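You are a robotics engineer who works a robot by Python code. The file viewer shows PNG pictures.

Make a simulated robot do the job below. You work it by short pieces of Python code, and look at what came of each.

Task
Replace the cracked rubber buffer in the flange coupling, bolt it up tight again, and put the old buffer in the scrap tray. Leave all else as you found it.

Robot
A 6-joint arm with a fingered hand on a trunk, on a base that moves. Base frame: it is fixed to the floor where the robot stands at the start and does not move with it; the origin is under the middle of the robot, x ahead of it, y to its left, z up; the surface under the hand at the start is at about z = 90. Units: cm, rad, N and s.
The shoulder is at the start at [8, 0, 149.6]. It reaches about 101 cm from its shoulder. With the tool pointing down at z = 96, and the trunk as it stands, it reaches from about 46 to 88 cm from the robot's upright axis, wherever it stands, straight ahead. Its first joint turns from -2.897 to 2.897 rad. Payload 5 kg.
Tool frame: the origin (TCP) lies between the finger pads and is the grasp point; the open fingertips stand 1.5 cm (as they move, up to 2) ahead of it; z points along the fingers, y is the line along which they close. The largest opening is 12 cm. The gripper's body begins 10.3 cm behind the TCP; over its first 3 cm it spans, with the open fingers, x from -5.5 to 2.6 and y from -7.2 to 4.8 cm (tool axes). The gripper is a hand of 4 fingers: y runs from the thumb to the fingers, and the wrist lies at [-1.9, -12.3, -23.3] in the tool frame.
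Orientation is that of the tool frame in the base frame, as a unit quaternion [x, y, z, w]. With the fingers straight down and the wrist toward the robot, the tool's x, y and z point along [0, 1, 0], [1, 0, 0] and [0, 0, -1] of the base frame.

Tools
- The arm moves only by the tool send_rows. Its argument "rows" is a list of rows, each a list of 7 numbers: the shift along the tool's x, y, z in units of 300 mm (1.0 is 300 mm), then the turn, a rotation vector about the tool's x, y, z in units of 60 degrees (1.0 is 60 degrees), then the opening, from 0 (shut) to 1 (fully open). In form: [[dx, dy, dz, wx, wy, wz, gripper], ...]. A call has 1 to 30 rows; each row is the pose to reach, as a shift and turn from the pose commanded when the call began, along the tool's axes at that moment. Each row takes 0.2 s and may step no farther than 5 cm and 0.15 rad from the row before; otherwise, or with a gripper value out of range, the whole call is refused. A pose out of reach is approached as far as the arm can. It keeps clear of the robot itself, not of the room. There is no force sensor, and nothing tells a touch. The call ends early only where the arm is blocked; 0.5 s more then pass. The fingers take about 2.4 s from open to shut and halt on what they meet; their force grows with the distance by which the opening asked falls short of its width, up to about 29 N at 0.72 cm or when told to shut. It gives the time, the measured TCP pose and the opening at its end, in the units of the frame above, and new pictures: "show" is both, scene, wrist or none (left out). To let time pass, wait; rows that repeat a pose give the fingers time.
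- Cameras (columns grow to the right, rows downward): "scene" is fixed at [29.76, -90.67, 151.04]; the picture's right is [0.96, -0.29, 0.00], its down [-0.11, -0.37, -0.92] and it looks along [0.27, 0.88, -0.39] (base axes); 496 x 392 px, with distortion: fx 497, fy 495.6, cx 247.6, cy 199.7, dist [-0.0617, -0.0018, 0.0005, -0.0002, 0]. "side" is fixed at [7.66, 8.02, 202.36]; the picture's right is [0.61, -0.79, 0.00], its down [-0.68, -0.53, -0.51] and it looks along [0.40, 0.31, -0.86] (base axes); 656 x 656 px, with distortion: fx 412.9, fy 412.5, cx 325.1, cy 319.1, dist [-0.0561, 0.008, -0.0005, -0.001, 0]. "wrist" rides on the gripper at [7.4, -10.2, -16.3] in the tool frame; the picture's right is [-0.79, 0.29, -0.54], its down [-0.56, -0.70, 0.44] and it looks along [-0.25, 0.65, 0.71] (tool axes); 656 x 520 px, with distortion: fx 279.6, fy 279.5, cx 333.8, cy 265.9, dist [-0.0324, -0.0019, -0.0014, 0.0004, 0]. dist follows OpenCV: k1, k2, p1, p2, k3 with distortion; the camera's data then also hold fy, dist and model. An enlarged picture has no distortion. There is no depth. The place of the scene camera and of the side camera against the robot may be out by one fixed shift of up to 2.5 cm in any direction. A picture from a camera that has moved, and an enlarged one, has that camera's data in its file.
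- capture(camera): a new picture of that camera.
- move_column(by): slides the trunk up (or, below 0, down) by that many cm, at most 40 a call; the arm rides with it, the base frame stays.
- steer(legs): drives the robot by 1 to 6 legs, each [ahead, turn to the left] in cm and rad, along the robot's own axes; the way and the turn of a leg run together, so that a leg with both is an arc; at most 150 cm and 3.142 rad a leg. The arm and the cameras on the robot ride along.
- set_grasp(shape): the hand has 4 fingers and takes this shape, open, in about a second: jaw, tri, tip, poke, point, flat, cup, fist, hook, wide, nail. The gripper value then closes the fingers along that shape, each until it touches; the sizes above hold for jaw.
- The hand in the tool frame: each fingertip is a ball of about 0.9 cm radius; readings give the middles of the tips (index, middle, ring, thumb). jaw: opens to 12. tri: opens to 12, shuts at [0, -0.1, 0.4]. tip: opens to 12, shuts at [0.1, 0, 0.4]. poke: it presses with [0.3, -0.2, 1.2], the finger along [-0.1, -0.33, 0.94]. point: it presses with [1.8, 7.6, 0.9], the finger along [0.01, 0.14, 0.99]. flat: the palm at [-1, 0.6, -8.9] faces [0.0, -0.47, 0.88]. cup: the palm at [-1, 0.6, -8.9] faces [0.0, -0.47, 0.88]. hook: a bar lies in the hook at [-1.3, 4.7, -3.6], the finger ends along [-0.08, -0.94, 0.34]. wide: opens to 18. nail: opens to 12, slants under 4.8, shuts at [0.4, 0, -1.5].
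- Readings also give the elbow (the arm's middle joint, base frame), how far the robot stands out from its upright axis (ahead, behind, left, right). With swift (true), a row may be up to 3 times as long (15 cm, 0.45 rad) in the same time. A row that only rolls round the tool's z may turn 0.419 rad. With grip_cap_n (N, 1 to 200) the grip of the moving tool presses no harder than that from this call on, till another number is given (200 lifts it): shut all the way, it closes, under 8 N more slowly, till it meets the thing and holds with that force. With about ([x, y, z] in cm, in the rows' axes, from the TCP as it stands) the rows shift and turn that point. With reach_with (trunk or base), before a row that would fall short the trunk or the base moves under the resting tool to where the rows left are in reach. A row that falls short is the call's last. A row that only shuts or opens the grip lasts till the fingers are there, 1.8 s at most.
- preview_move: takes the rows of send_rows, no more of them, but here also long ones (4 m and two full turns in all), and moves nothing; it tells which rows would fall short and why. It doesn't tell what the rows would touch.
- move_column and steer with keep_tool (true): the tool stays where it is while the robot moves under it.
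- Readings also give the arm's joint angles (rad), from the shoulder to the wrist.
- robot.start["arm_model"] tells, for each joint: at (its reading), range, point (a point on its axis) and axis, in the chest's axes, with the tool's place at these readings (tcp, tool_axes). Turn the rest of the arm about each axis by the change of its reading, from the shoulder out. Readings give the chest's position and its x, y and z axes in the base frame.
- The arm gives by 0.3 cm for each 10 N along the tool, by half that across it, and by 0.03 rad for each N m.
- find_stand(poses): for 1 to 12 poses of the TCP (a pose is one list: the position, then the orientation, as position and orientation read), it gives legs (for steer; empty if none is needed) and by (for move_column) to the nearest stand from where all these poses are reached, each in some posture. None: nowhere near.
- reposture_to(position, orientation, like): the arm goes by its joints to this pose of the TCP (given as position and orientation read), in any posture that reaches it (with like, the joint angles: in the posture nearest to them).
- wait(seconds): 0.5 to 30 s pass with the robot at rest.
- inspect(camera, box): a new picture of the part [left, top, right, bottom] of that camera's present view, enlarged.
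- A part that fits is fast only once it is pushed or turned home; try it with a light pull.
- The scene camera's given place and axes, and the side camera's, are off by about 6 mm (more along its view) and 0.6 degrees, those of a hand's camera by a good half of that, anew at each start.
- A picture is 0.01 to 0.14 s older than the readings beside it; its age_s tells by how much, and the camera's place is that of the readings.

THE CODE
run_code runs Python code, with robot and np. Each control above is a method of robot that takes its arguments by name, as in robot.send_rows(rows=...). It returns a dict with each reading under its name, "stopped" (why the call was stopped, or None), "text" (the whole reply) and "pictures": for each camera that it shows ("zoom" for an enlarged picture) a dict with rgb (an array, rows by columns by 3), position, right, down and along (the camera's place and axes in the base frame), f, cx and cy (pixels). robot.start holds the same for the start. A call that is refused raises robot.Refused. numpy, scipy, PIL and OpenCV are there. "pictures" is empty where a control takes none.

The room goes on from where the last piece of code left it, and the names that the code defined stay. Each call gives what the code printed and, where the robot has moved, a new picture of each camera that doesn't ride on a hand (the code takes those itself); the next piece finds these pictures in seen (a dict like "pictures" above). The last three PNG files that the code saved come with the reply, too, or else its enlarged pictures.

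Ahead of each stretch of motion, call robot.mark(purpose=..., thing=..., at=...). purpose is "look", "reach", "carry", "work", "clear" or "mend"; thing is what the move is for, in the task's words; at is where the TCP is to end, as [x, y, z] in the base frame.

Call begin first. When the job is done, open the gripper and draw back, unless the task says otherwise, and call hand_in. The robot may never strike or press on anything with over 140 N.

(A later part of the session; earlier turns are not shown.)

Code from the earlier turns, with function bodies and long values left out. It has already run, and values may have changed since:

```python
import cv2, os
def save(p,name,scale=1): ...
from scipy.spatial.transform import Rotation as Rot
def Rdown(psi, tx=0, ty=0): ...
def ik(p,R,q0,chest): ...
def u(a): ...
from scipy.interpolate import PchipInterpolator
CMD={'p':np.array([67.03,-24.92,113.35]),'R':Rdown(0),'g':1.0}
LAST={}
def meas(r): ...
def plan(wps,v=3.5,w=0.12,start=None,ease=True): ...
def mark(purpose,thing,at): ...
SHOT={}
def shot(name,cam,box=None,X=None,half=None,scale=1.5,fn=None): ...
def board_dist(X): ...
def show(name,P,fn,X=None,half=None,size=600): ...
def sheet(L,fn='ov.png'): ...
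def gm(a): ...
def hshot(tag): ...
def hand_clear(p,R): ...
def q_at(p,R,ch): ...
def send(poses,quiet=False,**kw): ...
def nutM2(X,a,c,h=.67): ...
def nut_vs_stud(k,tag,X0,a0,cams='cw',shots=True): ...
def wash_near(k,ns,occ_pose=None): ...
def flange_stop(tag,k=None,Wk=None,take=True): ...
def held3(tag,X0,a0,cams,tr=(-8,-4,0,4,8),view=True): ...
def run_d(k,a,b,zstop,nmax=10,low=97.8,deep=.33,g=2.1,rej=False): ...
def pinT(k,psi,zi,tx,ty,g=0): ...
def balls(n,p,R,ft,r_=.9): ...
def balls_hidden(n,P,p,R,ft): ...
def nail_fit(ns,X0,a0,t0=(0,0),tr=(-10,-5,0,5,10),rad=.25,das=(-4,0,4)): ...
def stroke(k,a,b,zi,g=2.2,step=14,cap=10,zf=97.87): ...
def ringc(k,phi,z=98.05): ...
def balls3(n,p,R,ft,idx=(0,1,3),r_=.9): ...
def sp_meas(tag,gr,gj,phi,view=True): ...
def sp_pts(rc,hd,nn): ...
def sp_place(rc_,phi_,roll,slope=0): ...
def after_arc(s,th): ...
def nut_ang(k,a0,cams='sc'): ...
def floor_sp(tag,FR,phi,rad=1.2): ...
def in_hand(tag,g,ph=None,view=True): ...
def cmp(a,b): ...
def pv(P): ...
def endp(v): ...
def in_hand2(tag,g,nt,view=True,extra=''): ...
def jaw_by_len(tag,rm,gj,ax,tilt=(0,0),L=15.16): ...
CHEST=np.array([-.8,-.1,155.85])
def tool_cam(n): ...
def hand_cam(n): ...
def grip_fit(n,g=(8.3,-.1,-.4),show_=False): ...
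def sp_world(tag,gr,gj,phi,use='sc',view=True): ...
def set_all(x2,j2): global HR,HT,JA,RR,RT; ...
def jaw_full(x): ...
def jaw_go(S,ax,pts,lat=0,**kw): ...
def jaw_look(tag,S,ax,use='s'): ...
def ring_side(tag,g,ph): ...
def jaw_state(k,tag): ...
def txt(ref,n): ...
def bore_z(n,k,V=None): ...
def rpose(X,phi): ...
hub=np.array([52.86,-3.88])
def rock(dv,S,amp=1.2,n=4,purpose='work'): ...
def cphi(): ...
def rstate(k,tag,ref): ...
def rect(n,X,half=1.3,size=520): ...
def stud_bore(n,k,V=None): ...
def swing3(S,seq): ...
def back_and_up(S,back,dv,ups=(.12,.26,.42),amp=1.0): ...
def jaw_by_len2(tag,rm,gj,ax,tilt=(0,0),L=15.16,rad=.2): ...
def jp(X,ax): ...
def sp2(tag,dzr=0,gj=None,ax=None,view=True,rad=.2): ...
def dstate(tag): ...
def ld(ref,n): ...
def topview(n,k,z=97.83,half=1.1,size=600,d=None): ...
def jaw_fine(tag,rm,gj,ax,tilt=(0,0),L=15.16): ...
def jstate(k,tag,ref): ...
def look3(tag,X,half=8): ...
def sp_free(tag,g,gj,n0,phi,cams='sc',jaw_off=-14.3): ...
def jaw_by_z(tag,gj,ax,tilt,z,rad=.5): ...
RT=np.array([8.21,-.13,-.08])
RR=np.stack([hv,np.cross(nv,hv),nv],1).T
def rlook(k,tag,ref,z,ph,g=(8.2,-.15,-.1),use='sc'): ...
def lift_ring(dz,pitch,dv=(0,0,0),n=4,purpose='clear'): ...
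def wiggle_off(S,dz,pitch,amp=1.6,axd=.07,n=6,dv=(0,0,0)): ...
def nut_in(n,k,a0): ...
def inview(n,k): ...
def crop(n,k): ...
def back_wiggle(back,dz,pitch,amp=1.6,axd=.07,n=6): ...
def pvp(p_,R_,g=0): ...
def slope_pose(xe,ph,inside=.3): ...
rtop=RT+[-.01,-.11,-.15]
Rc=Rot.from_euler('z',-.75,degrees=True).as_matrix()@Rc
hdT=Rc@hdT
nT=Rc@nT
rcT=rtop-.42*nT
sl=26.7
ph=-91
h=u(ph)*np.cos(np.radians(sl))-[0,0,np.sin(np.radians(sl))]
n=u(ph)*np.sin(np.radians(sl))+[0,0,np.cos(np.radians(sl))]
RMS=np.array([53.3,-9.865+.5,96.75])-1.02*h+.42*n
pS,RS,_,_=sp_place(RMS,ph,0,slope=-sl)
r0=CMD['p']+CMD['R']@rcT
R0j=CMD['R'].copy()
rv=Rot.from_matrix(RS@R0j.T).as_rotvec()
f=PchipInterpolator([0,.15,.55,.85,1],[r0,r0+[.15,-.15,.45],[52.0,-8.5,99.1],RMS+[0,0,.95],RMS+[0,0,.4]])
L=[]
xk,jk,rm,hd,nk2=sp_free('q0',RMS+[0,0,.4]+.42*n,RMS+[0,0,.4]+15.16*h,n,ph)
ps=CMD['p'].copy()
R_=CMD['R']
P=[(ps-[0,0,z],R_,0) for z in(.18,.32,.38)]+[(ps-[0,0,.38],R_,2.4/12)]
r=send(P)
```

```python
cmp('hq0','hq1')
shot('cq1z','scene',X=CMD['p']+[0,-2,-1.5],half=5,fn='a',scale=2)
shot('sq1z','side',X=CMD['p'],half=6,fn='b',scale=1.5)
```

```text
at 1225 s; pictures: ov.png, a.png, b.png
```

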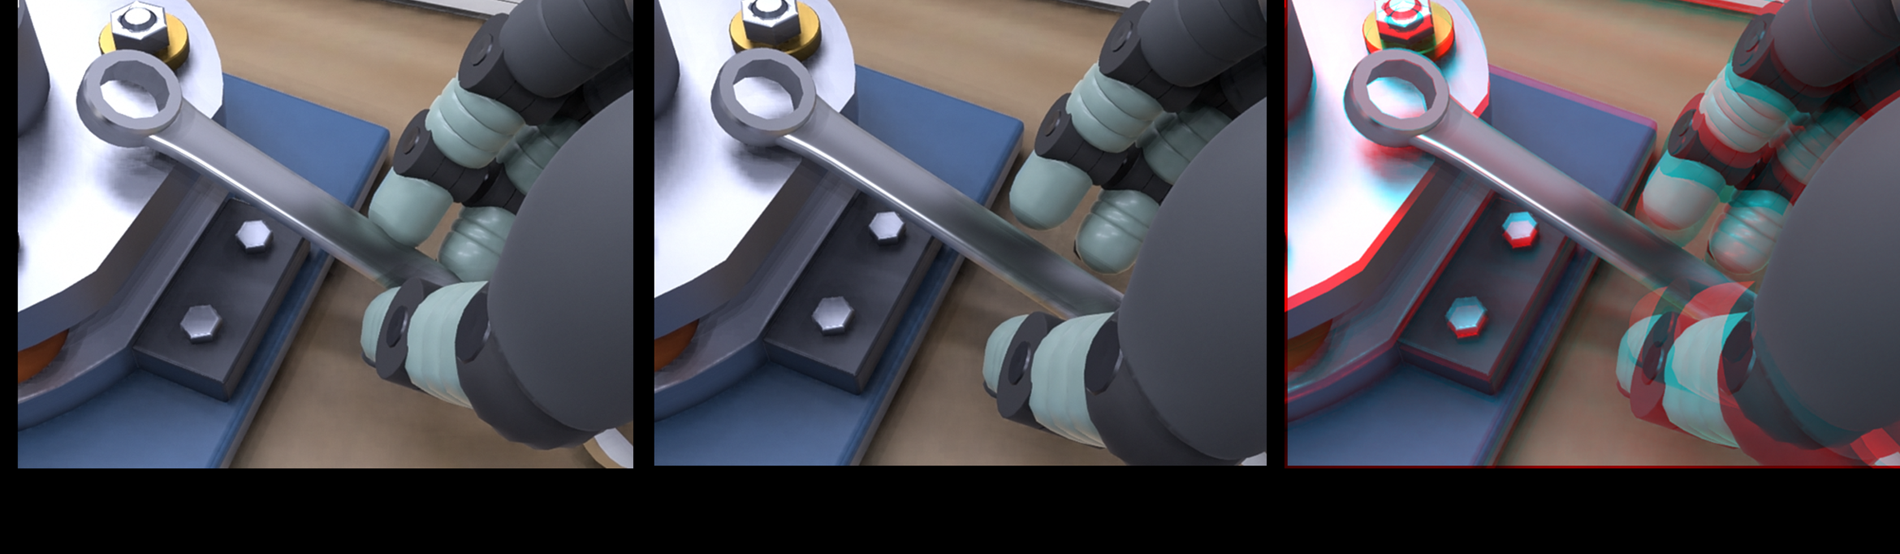

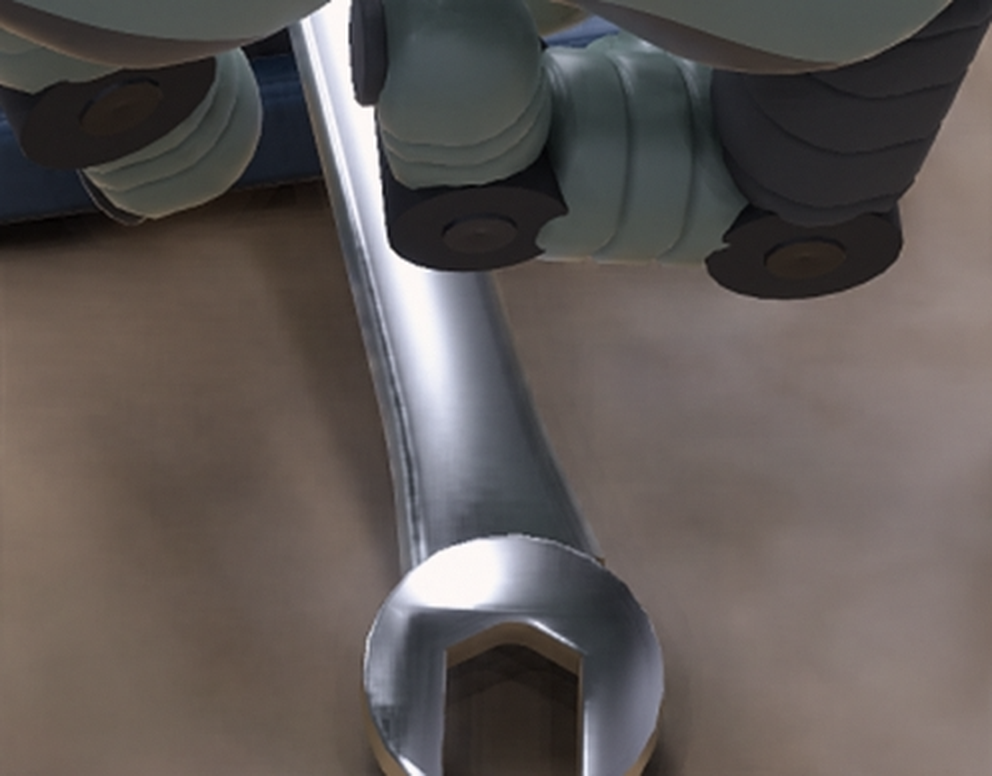

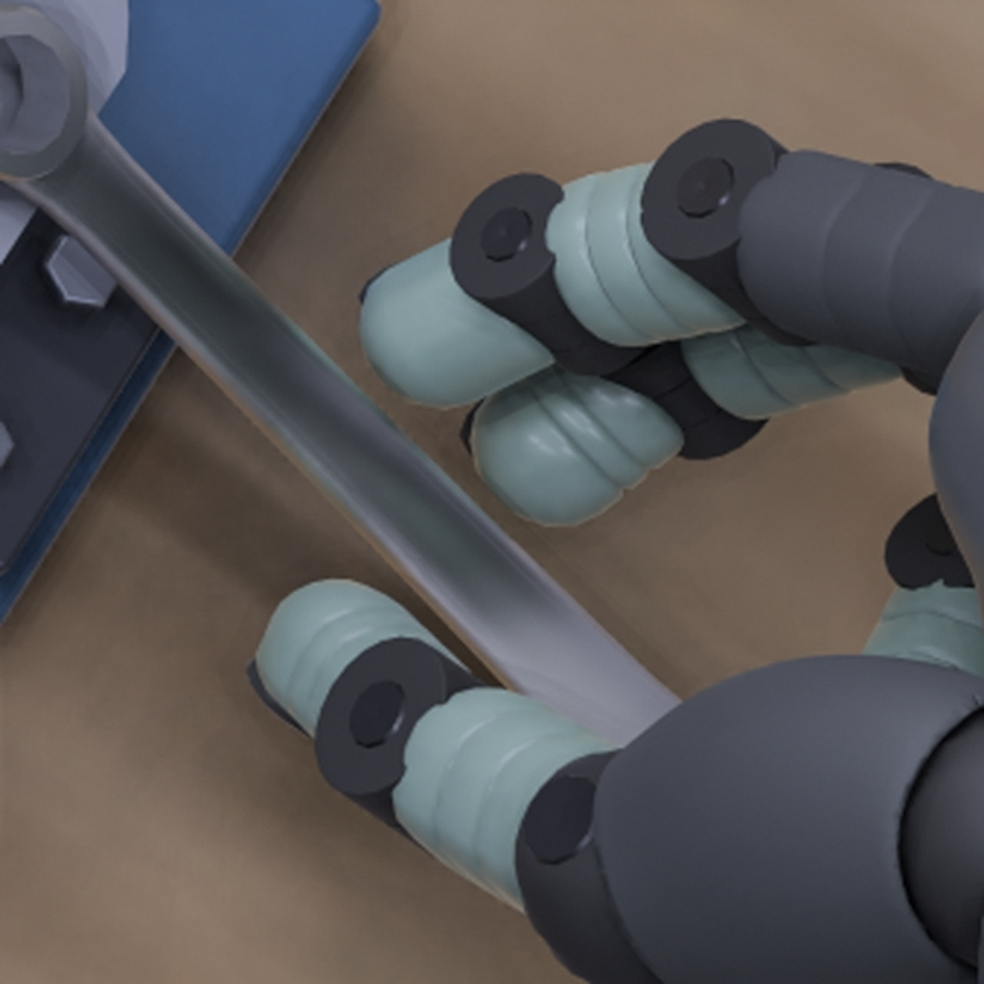

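```python
PIV=np.array([0,-.06,.33]);HAX=CMD['p']+CMD['R']@PIV;HD=CMD['R']@hdT;RL0=CMD['R'].copy();print(HAX,HD)
def lean_pose(l,d=(0,0,0)):
    R_=Rot.from_rotvec(HD*np.radians(l)).as_matrix()@RL0;return HAX-R_@(PIV+np.array(d)),R_
ls=[3,9,16,23,30,37,43,47,49];L=[(*lean_pose(l),2.4/12) for l in ls]
full=L+[(*lean_pose(l),2.4/12) for l in(54,60,66)]
print(pv(full));q=np.array(LAST['r']['joint angles'])
for p_,R_,_ in full:
    q,e=ik(p_,R_,q,CHEST);print(q.round(2),round(e,4),(p_+R_@[-1.9,-12.3,-23.3]).round(1),'thenar %.2f'%((p_+R_@[.5,-4.5,-8])[2]-2.7),'cam',(p_+R_@[7.4,-10.2,-16.3]).round(1))
```

```text
[ 53.35  -16.03   93.894] [-0.016 -0.893 -0.449]
every row is in reach
[ 0.72  0.11  0.    1.5   0.8  -1.31 -0.62] 0.0 [ 39.1 -27.8 113.1] thenar 98.49 cam [ 41.9 -16.5 111.3]
[ 0.74  0.06  0.    1.52  0.88 -1.22 -0.68] 0.0 [ 36.8 -27.1 111.7] thenar 97.98 cam [ 40.3 -15.9 110.2]
[ 0.76  0.    0.    1.52  0.99 -1.12 -0.77] 0.0 [ 34.4 -26.1 109.8] thenar 97.29 cam [ 38.7 -15.1 108.6]
[ 0.78 -0.05  0.    1.51  1.12 -1.02 -0.89] 0.0 [ 32.3 -25.  107.6] thenar 96.51 cam [ 37.2 -14.2 107. ]
[ 0.79 -0.08  0.    1.48  1.29 -0.94 -1.05] 0.0 [ 30.4 -23.7 105.2] thenar 95.66 cam [ 36.  -13.3 105.1]
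[ 0.8  -0.11  0.    1.43  1.49 -0.88 -1.24] 0.0 [ 29.  -22.4 102.6] thenar 94.74 cam [ 35.1 -12.3 103.2]
[ 0.79 -0.12  0.    1.37  1.69 -0.85 -1.42] 0.0 [ 28.  -21.2 100.3] thenar 93.91 cam [ 34.5 -11.4 101.4]
[ 0.79 -0.13  0.    1.32  1.83 -0.85 -1.55] 0.0 [ 27.5 -20.4  98.7] thenar 93.34 cam [ 34.2 -10.8 100.2]
[ 0.78 -0.13  0.    1.29  1.91 -0.85 -1.62] 0.0 [ 27.3 -20.   97.9] thenar 93.06 cam [ 34.1 -10.5  99.6]
[ 0.76 -0.12  0.    1.21  2.09 -0.88 -1.79] 0.0 [ 26.9 -19.   95.9] thenar 92.33 cam [33.9 -9.7 98.1]
[ 0.74 -0.1   0.    1.1   2.3  -0.94 -1.98] 0.0 [ 26.7 -17.7  93.4] thenar 91.45 cam [34.  -8.8 96.3]
[ 0.7  -0.06  0.    0.97  2.49 -1.04 -2.15] 0.0 [ 26.8 -16.5  90.9] thenar 90.57 cam [34.2 -7.9 94.5]
at 1225 s; pictures: scene, side
```

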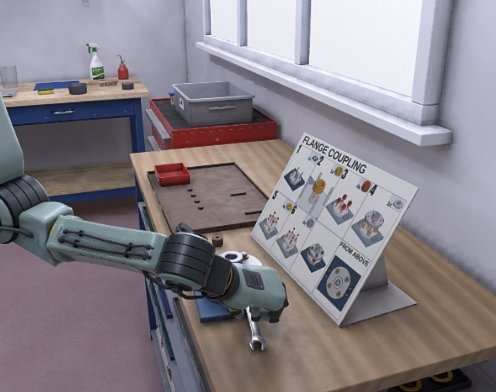

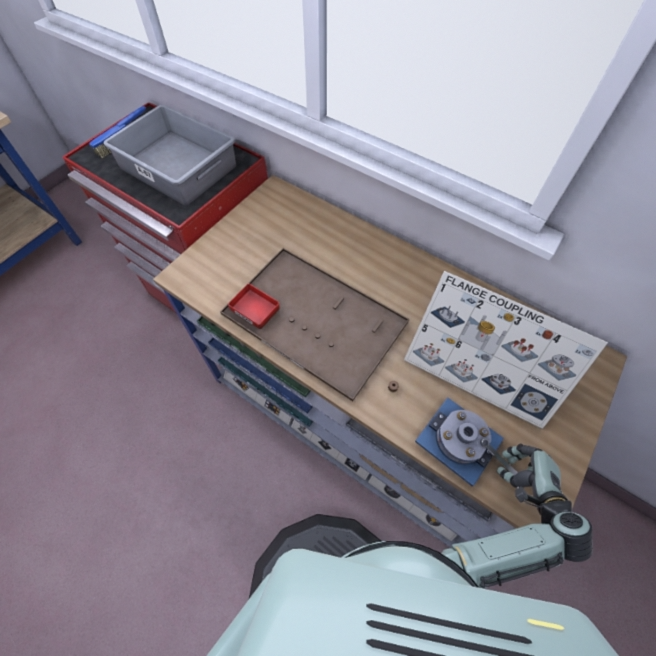

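```python
ls=[2,6.5,12,18,24,30,36,41.5,46,49,50];L=[(*lean_pose(l),2.4/12) for l in ls]
mark('mend','spanner',lean_pose(63)[0]);r=send(L);print(r['fingertips'],r['joint angles'])
shot('cq2z','scene',X=HAX+[-5,0,0],half=10,fn='a',scale=2)
shot('sq2z','side',X=HAX+[-3,0,0],half=10,fn='b',scale=1.5)
hshot('q2');save(SHOT['hq2'],'c.png',1.5)
```

```text
t 1227.8 p [ 52.97 -16.09  94.03] dp [-0.157  0.052 -0.088] drot(deg,base) [ 0.13 -0.12  0.09] yaw -30.4 grip 2.42 STOP: None
[[1.12, 2.11, 0.37], [-1.09, 1.99, 0.42], [-3.32, -0.83, -6.62], [0.03, -2.23, 0.28]] [0.764, -0.129, 0.0, 1.271, 1.951, -0.86, -1.665]
at 1228 s; pictures: scene, side, a.png, b.png, c.png
```

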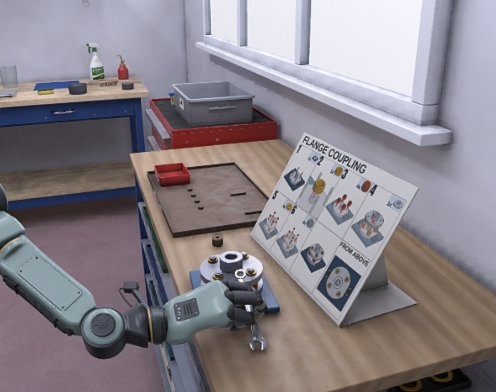

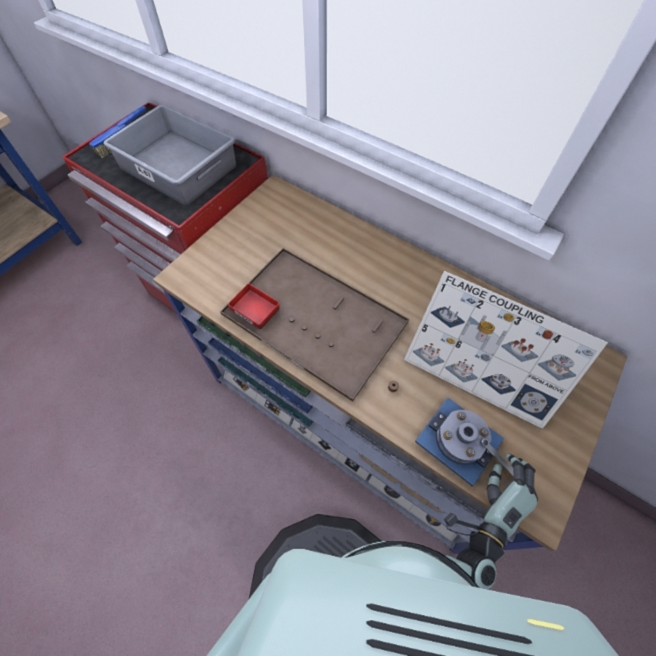

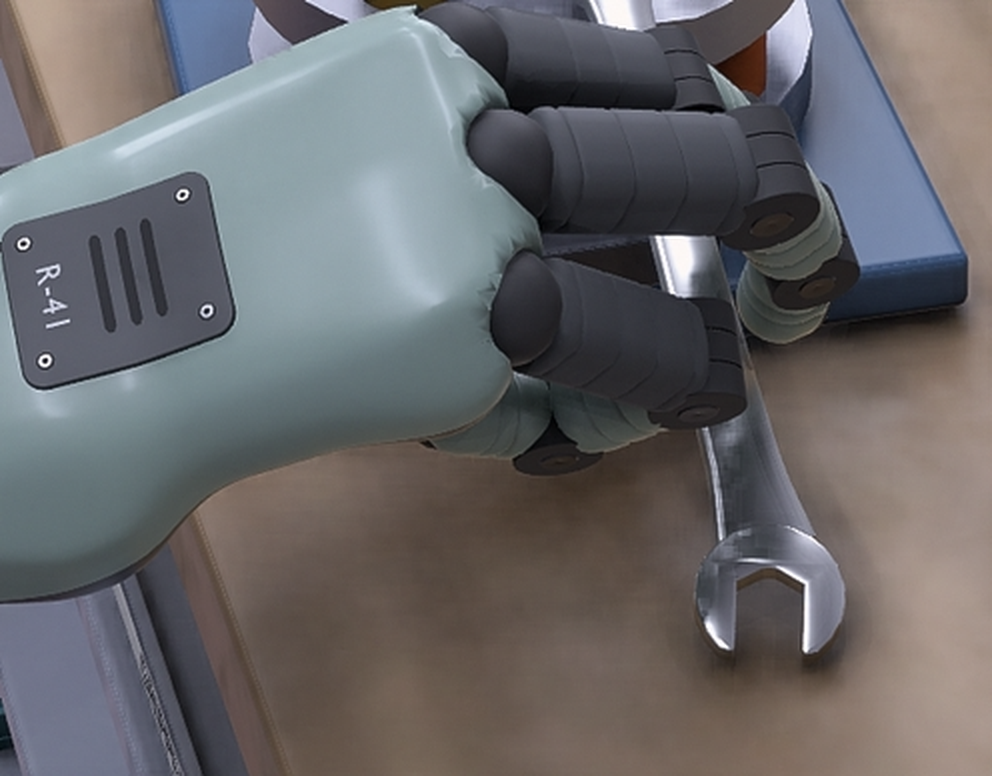

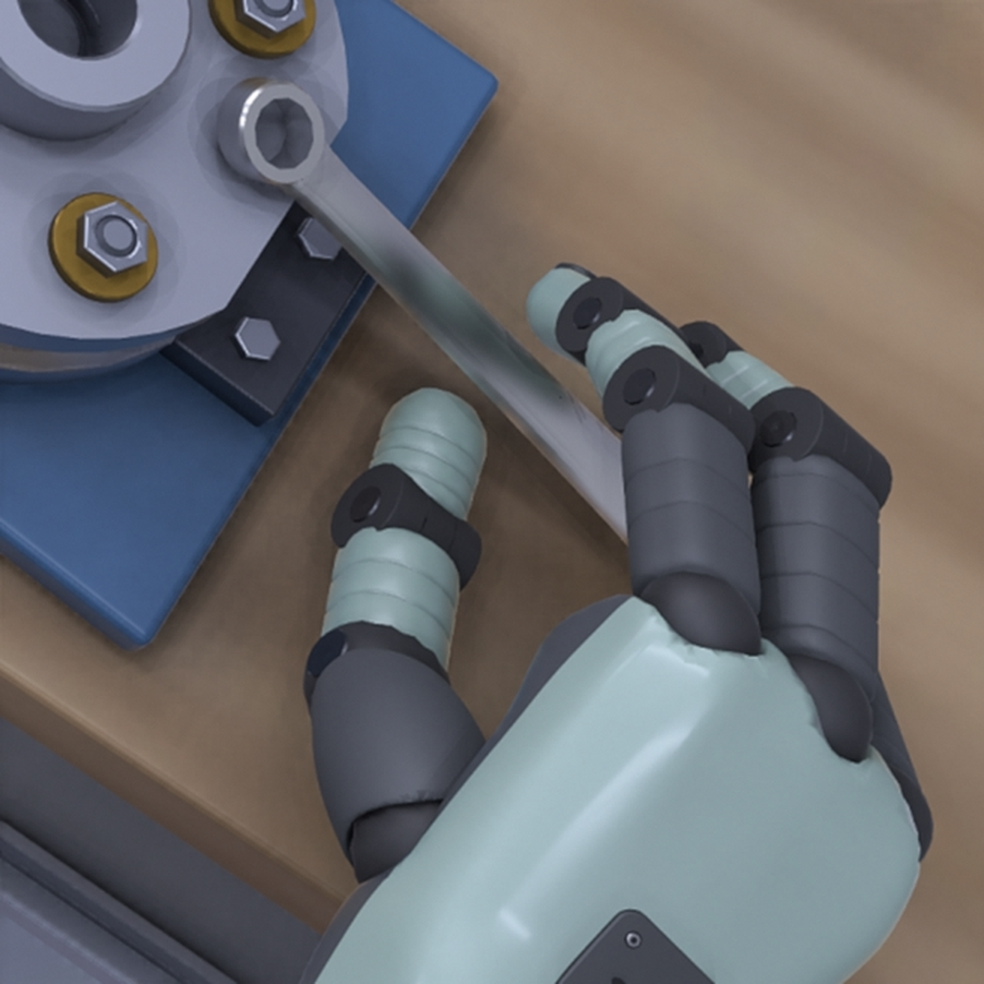

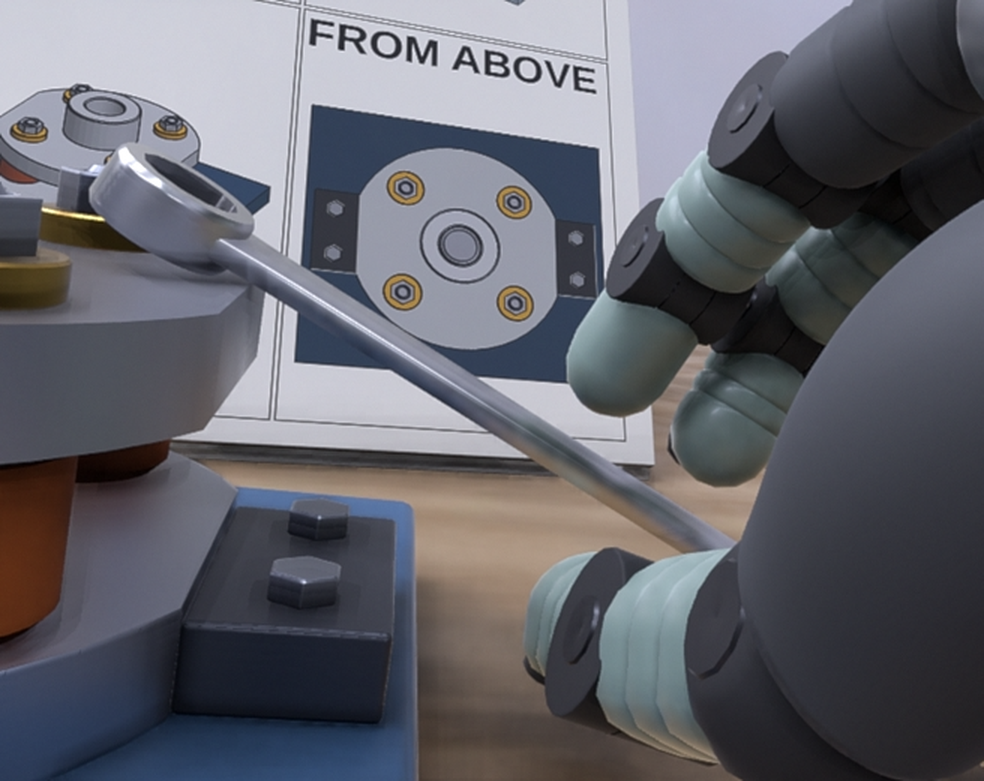

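```python
L=[(*lean_pose(l),g_/12) for l,g_ in((52,2.3),(56.5,2.15),(61,2.0),(64.5,1.9),(66,1.8))]
r=send(L);print(r['fingertips'],r['joint angles'])
shot('cq3z','scene',X=HAX,half=5,fn='t',scale=2);shot('sq3z','side',X=HAX,half=6,fn='t',scale=1.5);shot('wq3z','wrist',X=HAX,half=5,fn='t',scale=1.5);os.remove('t.png')
p,R=meas(r);ft=np.array(r['fingertips']);w_=np.cross(RL0@nT,HD)
PS=np.array([HAX+s*HD+k*w_ for s in np.arange(-6,5,.4) for k in(-.57,.57)])
sheet([show(n_,np.r_[balls3(n_,p,R,ft),PS],None,X=HAX,half=3.3,size=640) for n_ in('cq3z','sq3z','wq3z')])
print('handle by readings',R.T@(HAX-p))
```

```text
t 1229.2 p [ 52.99 -16.08  93.98] dp [-0.077  0.029 -0.075] drot(deg,base) [ 0.12  0.13 -0.22] yaw -48.4 grip 1.77 STOP: None
[[1.11, 1.76, 0.41], [-1.08, 1.81, 0.57], [-3.32, -0.83, -6.62], [0.02, -1.88, 0.33]] [0.675, -0.068, 0.0, 0.97, 2.498, -1.037, -2.152]
handle by readings [0.009 0.043 0.371]
at 1229 s; pictures: scene, side, ov.png
```

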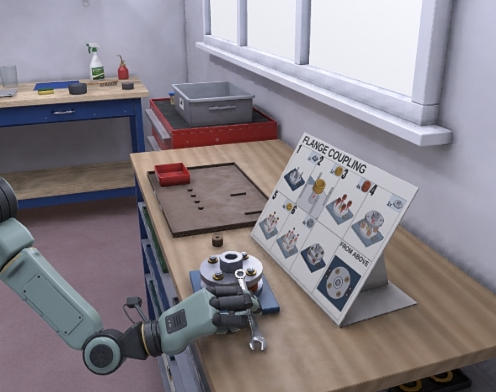

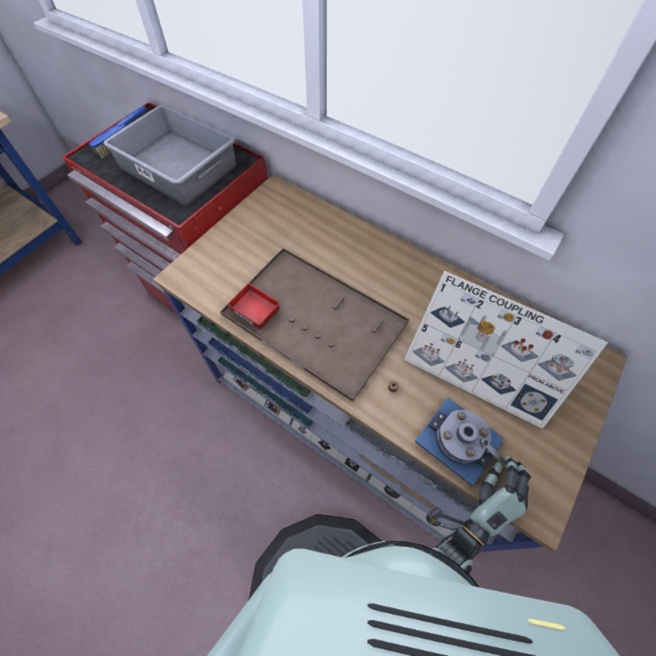

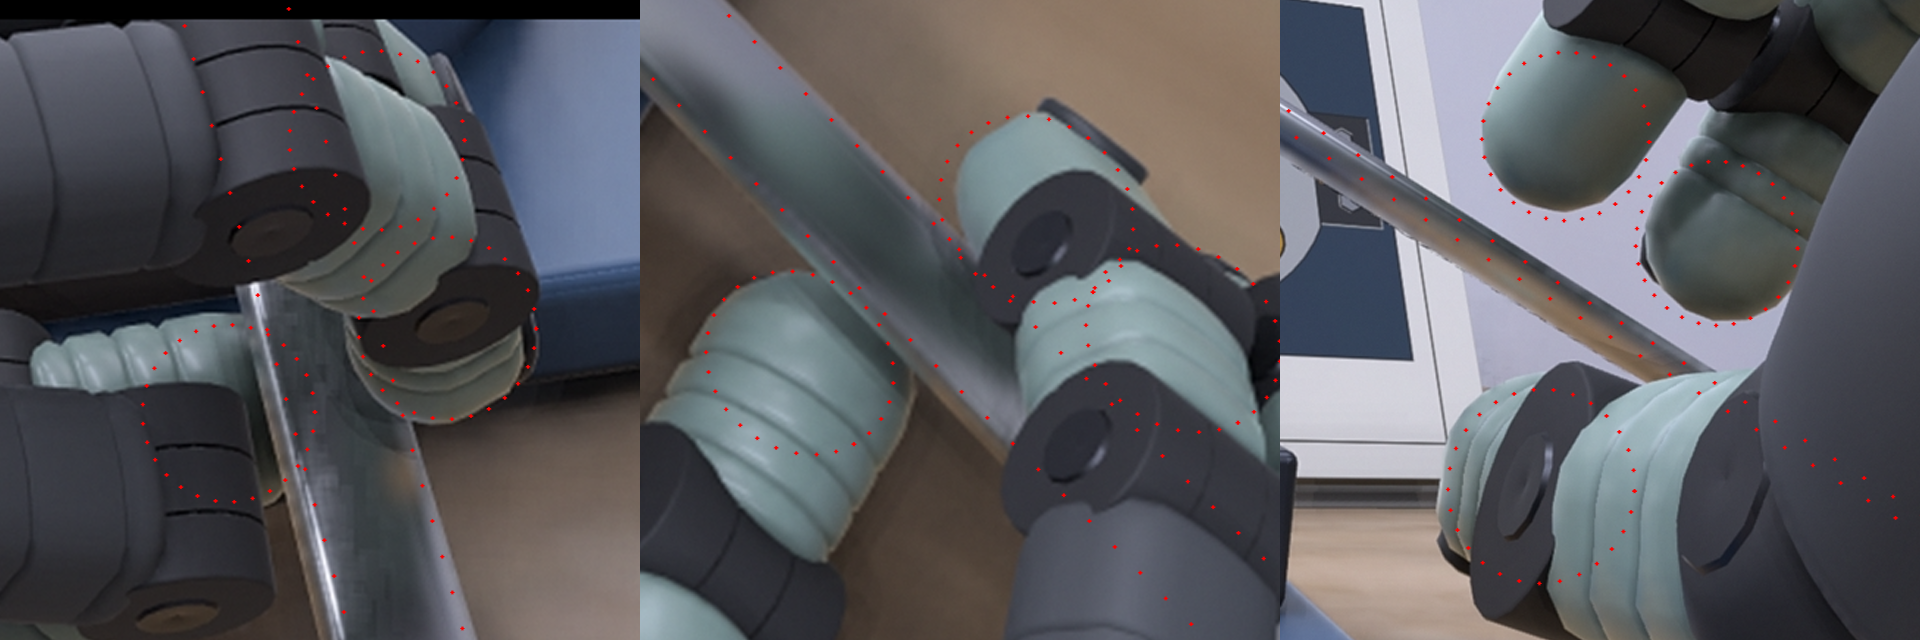

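```python
pc=CMD['p']+CMD['R']@[0,.1,-.05];R_=CMD['R']
mark('mend','spanner',pc)
r=send([(pc,R_,1.4/12),(pc,R_,0)],grip_cap_n=10);print(r['fingertips'])
shot('cq4z','scene',X=HAX+[0,-1,0],half=8,fn='a',scale=2);shot('sq4z','side',X=HAX,half=9,fn='b',scale=1.5);hshot('q4');save(SHOT['hq4'],'c.png',1.5)
```

```text
t 1231.0 p [ 53.06 -16.09  94.22] dp [0.002 0.07  0.066] drot(deg,base) [ 0.11  0.15 -0.03] yaw -48.2 grip 0.49 STOP: None
[[1.1, 0.98, 0.41], [-1.1, 0.92, 0.36], [-3.32, -0.8, -7.28], [-0.05, -0.93, 0.18]]
at 1231 s; pictures: scene, side, a.png, b.png, c.png
```

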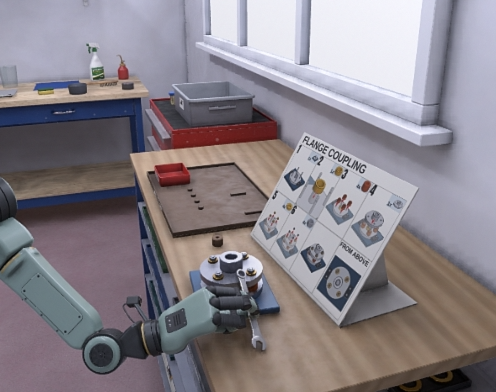

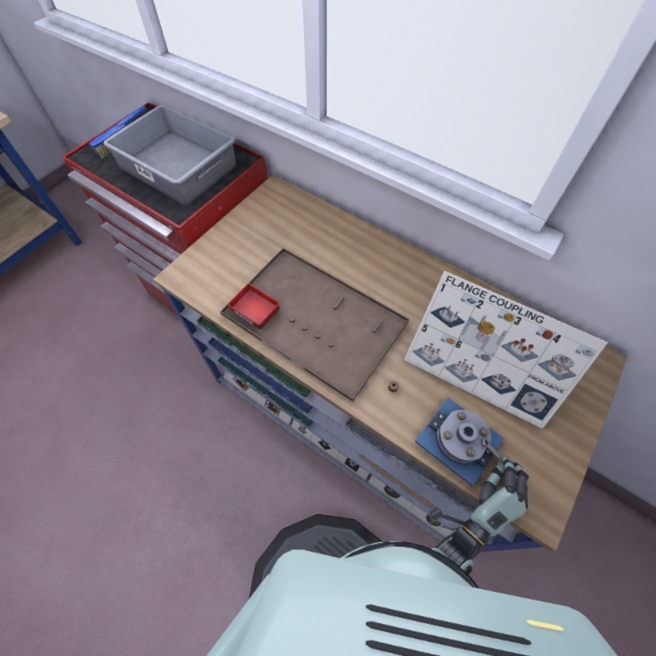

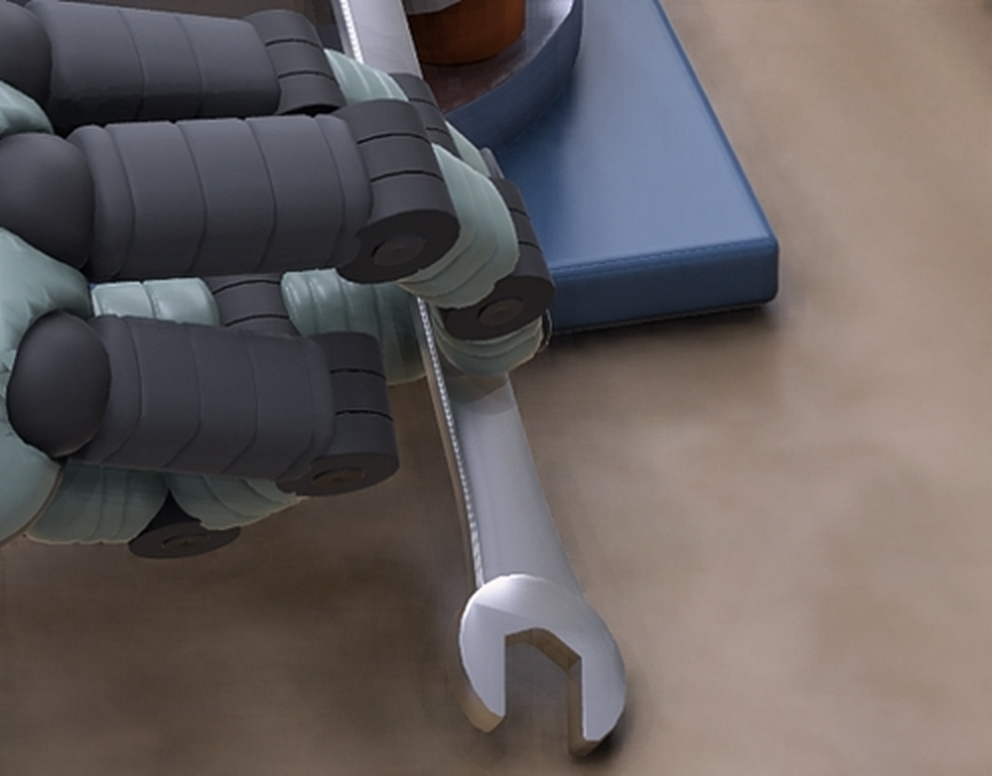

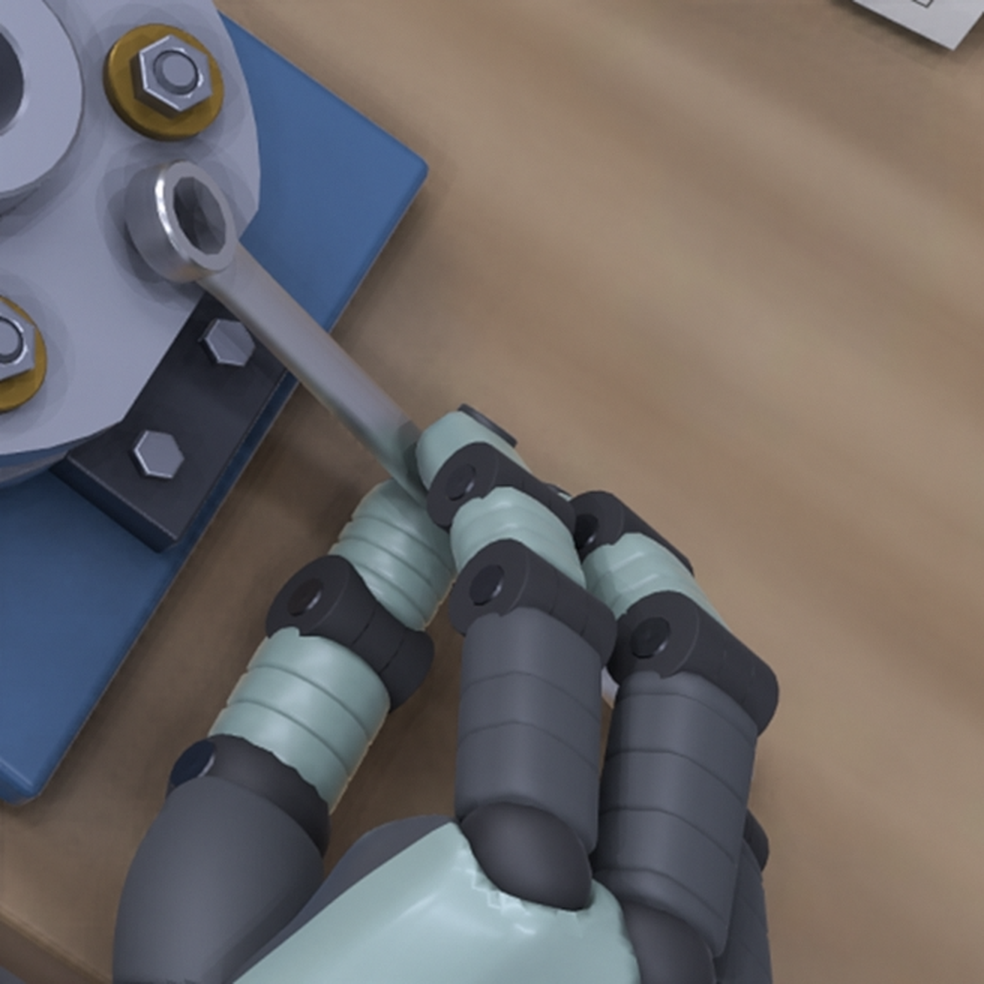

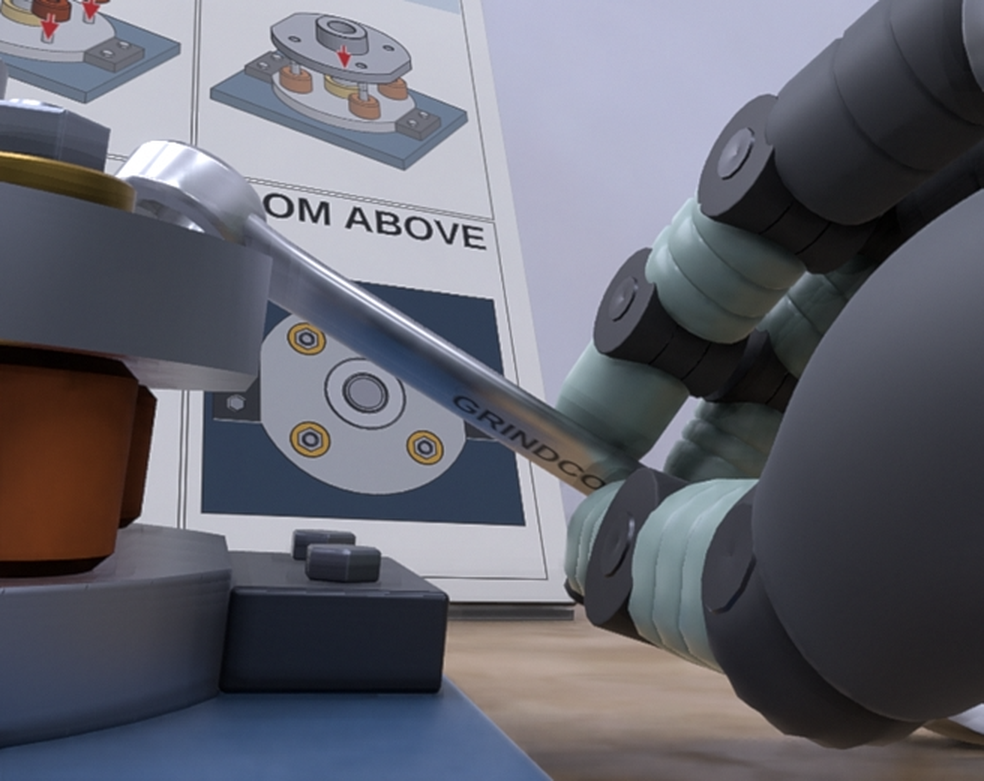

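```python
ps=CMD['p'].copy();R_=CMD['R'];up=np.array([.05,-.25,1.])
P=[(ps+up*z,R_,0) for z in(.15,.5,1.0,1.45,1.7)]
mark('carry','spanner',P[-1][0]);r=send(P);print(r['fingertips'])
p,R=meas(r)
g=p+R@np.array([8.25,.42,.2]);gj=p+R@np.array([-6.9,0,.3]);n0=R@np.array([0,1,0.])
hshot('q5');save(SHOT['hq5'],'c.png',1.5)
xk,jk,rm,hd,nk2=sp_free('q5',g,gj,n0,ph,cams='sc')
print('in tool: ring mid',R.T@(rm-p),'hd',R.T@hd,'n',R.T@nk2,'handle at x=0',R.T@(rm-p)+R.T@hd*(R.T@(rm-p))[0])
```

```text
t 1232.3 p [ 53.02 -16.68  95.87] dp [-0.123 -0.095  0.016] drot(deg,base) [ 0.07 -0.06 -0.19] yaw -48.5 grip 0.45 STOP: None
[[1.11, 0.72, 0.38], [-1.1, 0.92, 0.36], [-3.28, -0.49, -7.81], [-0.01, -1.17, 0.22]]
ring top [53.761 -9.344 99.549] n [ 0.383 -0.407  0.829] [0.84, 0.9]
jaw [ 53.032 -22.882  92.754  25.283 -27.546 -97.511] 1.0 handle dir -92.4
hd [-0.037 -0.904 -0.425] n.hd 0.001
in tool: ring mid [ 8.207 -0.202  0.628] hd [-0.999  0.017 -0.038] n [0.016 1.    0.011] handle at x=0 [ 0.007 -0.066  0.32 ]
at 1232 s; pictures: scene, side, c.png, ov.png
```

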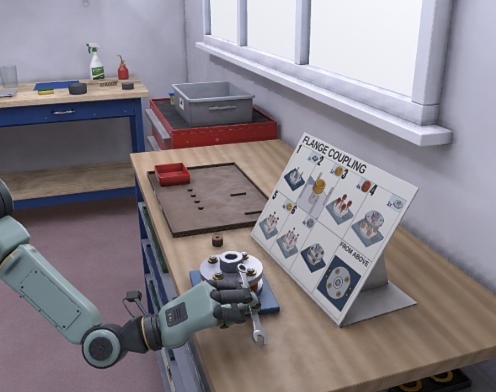

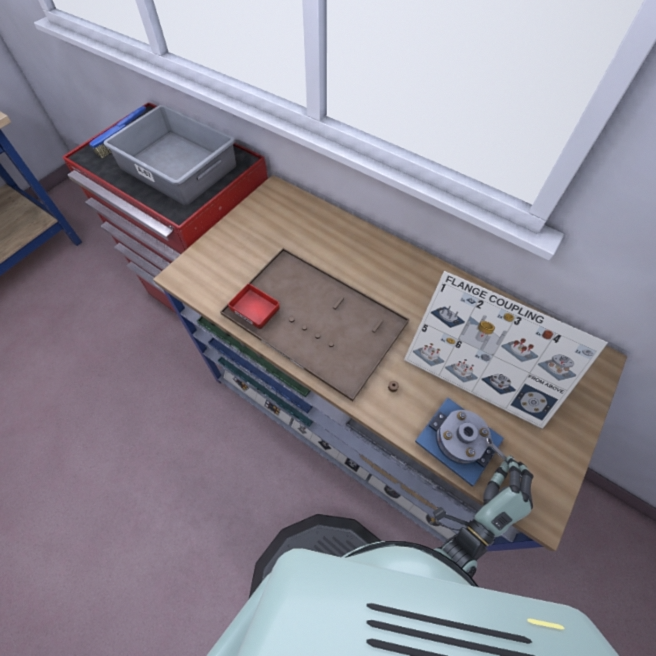

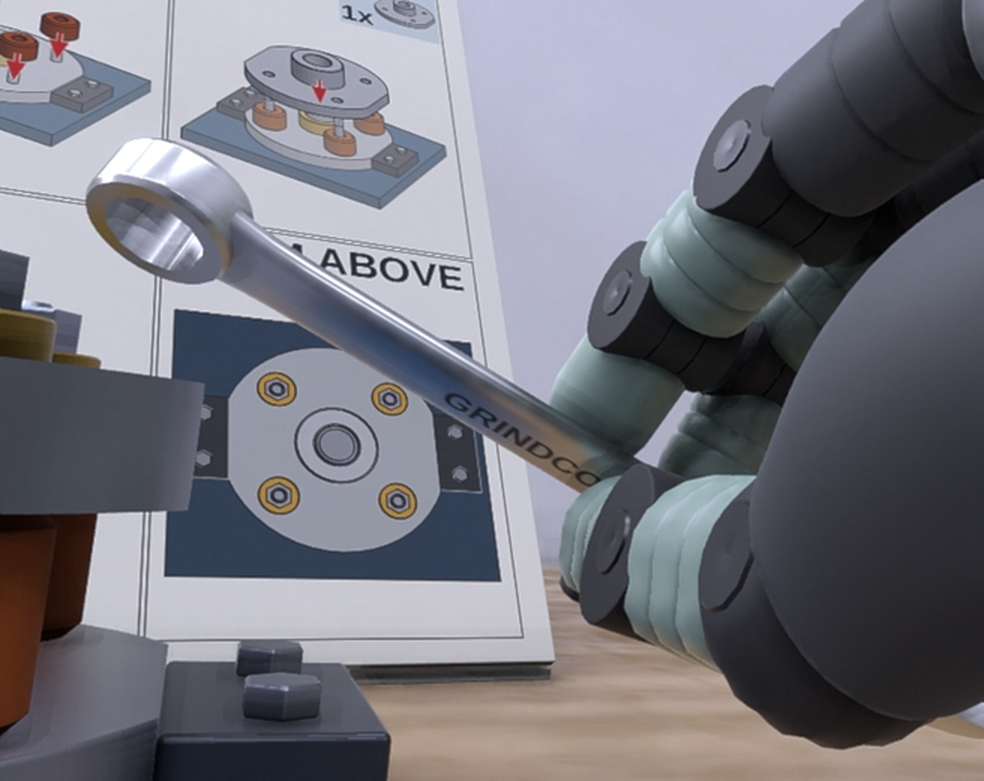

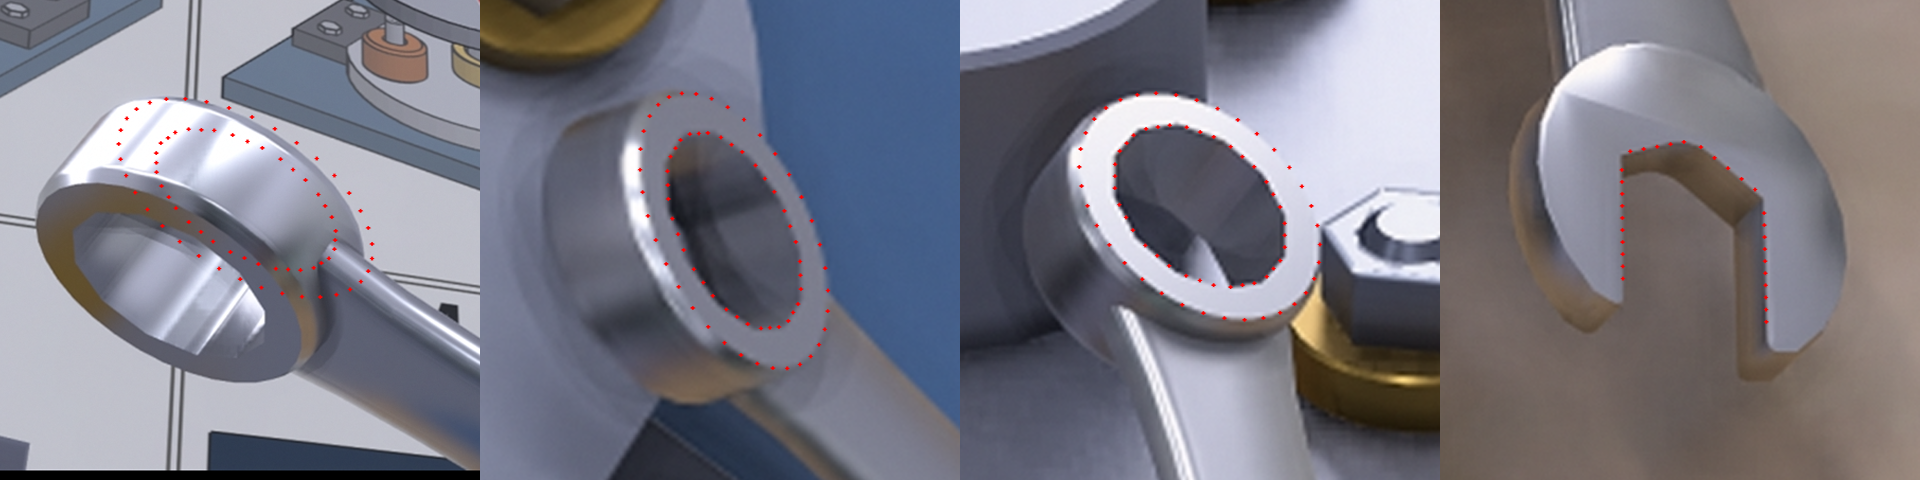

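```python
rcT=R.T@(rm-p);hdT=R.T@hd;nT=R.T@nk2;GT=rcT+hdT*8.21
def sp_pose(g,phi,lean,slope):
    """grip point g, handle direction, hand lean (+ thumb low), slope of the handle; the plain face looks to the fingers"""
    p_,R_,h_,n_=sp_place([0,0,0],phi,90-lean,slope);return np.array(g)-R_@GT,R_
print(np.degrees(Rot.from_matrix(sp_pose([0,0,0],-92.4,66,-25.2)[1]@CMD['R'].T).as_rotvec()).round(1))
RH=np.array([53.55,34.28,91.72]);pH,RHo,hH,nH=sp_place(RH,.5,96,slope=1.45);gH=pH+RHo@GT;print(pH,RHo[:,2],nH,'jaw',RH+15.16*hH)
W=[(*sp_pose((53.6,-16.5,98.5),-91,48,-24),None),(*sp_pose((54.2,-13,102),-86,26,-15),None),(*sp_pose((55.2,-3,103.3),-68,8,-3),None),(*sp_pose((57,13,101.5),-36,0,1),None),(*sp_pose((60,27.5,97),-9,-4,1.4),None),(pH+[-.1,-.5,1.9],RHo,None),(pH+[0,0,.55],RHo,None)]
P=plan(W,v=[1.6,2.2,3.2,3.8,3.4,2.2,.8],w=.115);print(len(P))
q=np.array(LAST['r']['joint angles'])
for p_,R_,_ in P[::2]+P[-1:]:
    q,e=ik(p_,R_,q,CHEST);S_=sp_pts(p_+R_@rcT,R_@hdT,R_@nT);m=np.linalg.norm(S_[:,:2]-hub,axis=1)<7
    print(p_.round(1),q[[0,1,3,4,5,6]].round(2),round(e,3),'low over coupling',S_[m,2].min().round(1) if m.any() else '-','board %.1f %.1f'%(min(board_dist(s) for s in S_[::5]),hand_clear(p_,R_)))
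print(pv(P[:30]))
for zc in(155.85,149.5):
    for psi in(40,55,70,85):
        q_,e=q_at((50,67.3,95.5),Rdown(psi),[-.8,-.1,zc]);q2,e2=q_at((55,18.3,91.74),Rdown(psi),[-.8,-.1,zc]);print(zc,psi,'scrap',round(e,3),q_[[3,5,6]].round(2),'buffer',round(e2,3),q2[[3,5,6]].round(2))
```

```text
[ 0.1  0.3 -0. ]
[61.765 34.447 92.24 ] [-0.012 -0.094 -0.995] [-0.006  0.995 -0.104] jaw [68.705 34.412 92.104]
28
[ 53.2 -16.6  96.3] [ 0.73 -0.12  1.15  2.35 -0.94 -2.  ] 0.0 low over coupling 98.6 board 15.7 15.1
[ 53.3 -16.6  98.2] [ 0.79 -0.16  1.43  1.86 -0.83 -1.53] 0.0 low over coupling 100.2 board 16.1 15.2
[ 53.6 -16.  100.2] [ 0.78 -0.16  1.64  1.38 -0.88 -1.09] 0.0 low over coupling 101.6 board 16.4 15.4
[ 54.  -13.8 102. ] [ 0.7  -0.13  1.81  1.02 -1.01 -0.8 ] 0.0 low over coupling 102.1 board 16.7 15.3
[ 54.4 -10.7 102.9] [ 0.59 -0.08  1.9   0.79 -1.17 -0.67] 0.0 low over coupling 102.1 board 16.4 14.3
[ 54.9  -6.  103.5] [ 0.42 -0.02  1.95  0.6  -1.32 -0.6 ] 0.0 low over coupling 102.2 board 15.3 12.8
[ 55.5  -0.6 103.5] [ 0.28  0.02  1.95  0.54 -1.4  -0.64] 0.0 low over coupling 102.1 board 13.5 11.3
[ 56.1   5.7 102.9] [ 0.13  0.08  1.88  0.52 -1.46 -0.72] 0.0 low over coupling - board 10.9 9.7
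[ 56.9  12.3 101.9] [-0.02  0.17  1.77  0.51 -1.5  -0.79] 0.0 low over coupling - board 8.1 8.0
[ 58.1  18.9 100.4] [-0.15  0.28  1.59  0.51 -1.5  -0.9 ] 0.0 low over coupling - board 4.7 5.9
[59.5 25.3 98.2] [-0.27  0.4   1.34  0.52 -1.46 -1.04] 0.0 low over coupling - board 3.0 8.4
[60.7 30.3 96.2] [-0.35  0.53  1.08  0.52 -1.38 -1.16] 0.0 low over coupling - board 8.6 12.8
[61.6 33.8 94.3] [-0.4   0.66  0.81  0.53 -1.28 -1.26] 0.0 low over coupling - board 12.7 16.2
[61.8 34.4 93. ] [-0.41  0.69  0.71  0.54 -1.22 -1.29] 0.0 low over coupling - board 13.5 16.9
[61.8 34.4 92.8] [-0.41  0.69  0.7   0.54 -1.21 -1.3 ] 0.0 low over coupling - board 13.6 16.9
every row is in reach
155.85 40 scrap 0.08 [ 0.21 -0.54  0.6 ] buffer 0.0 [ 1.61 -1.1  -0.54]
155.85 55 scrap 0.078 [ 0.21 -0.48  0.06] buffer 0.0 [ 1.54 -1.21 -0.86]
155.85 70 scrap 0.108 [ 0.21 -0.5  -0.49] buffer 0.0 [ 1.44 -1.34 -1.14]
155.85 85 scrap 0.163 [ 0.21 -0.58 -0.92] buffer 0.0 [ 1.32 -1.47 -1.38]
149.5 40 scrap 0.024 [ 0.03 -0.6   0.58] buffer 0.0 [ 1.78 -1.28 -0.48]
149.5 55 scrap 0.026 [ 0.03 -0.54  0.04] buffer 0.0 [ 1.71 -1.38 -0.77]
149.5 70 scrap 0.0 [ 0.09 -0.6  -0.48] buffer 0.0 [ 1.62 -1.5  -1.04]
149.5 85 scrap 0.055 [ 0.21 -0.73 -0.86] buffer 0.0 [ 1.51 -1.62 -1.27]
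at 1232 s; pictures: scene, side
```

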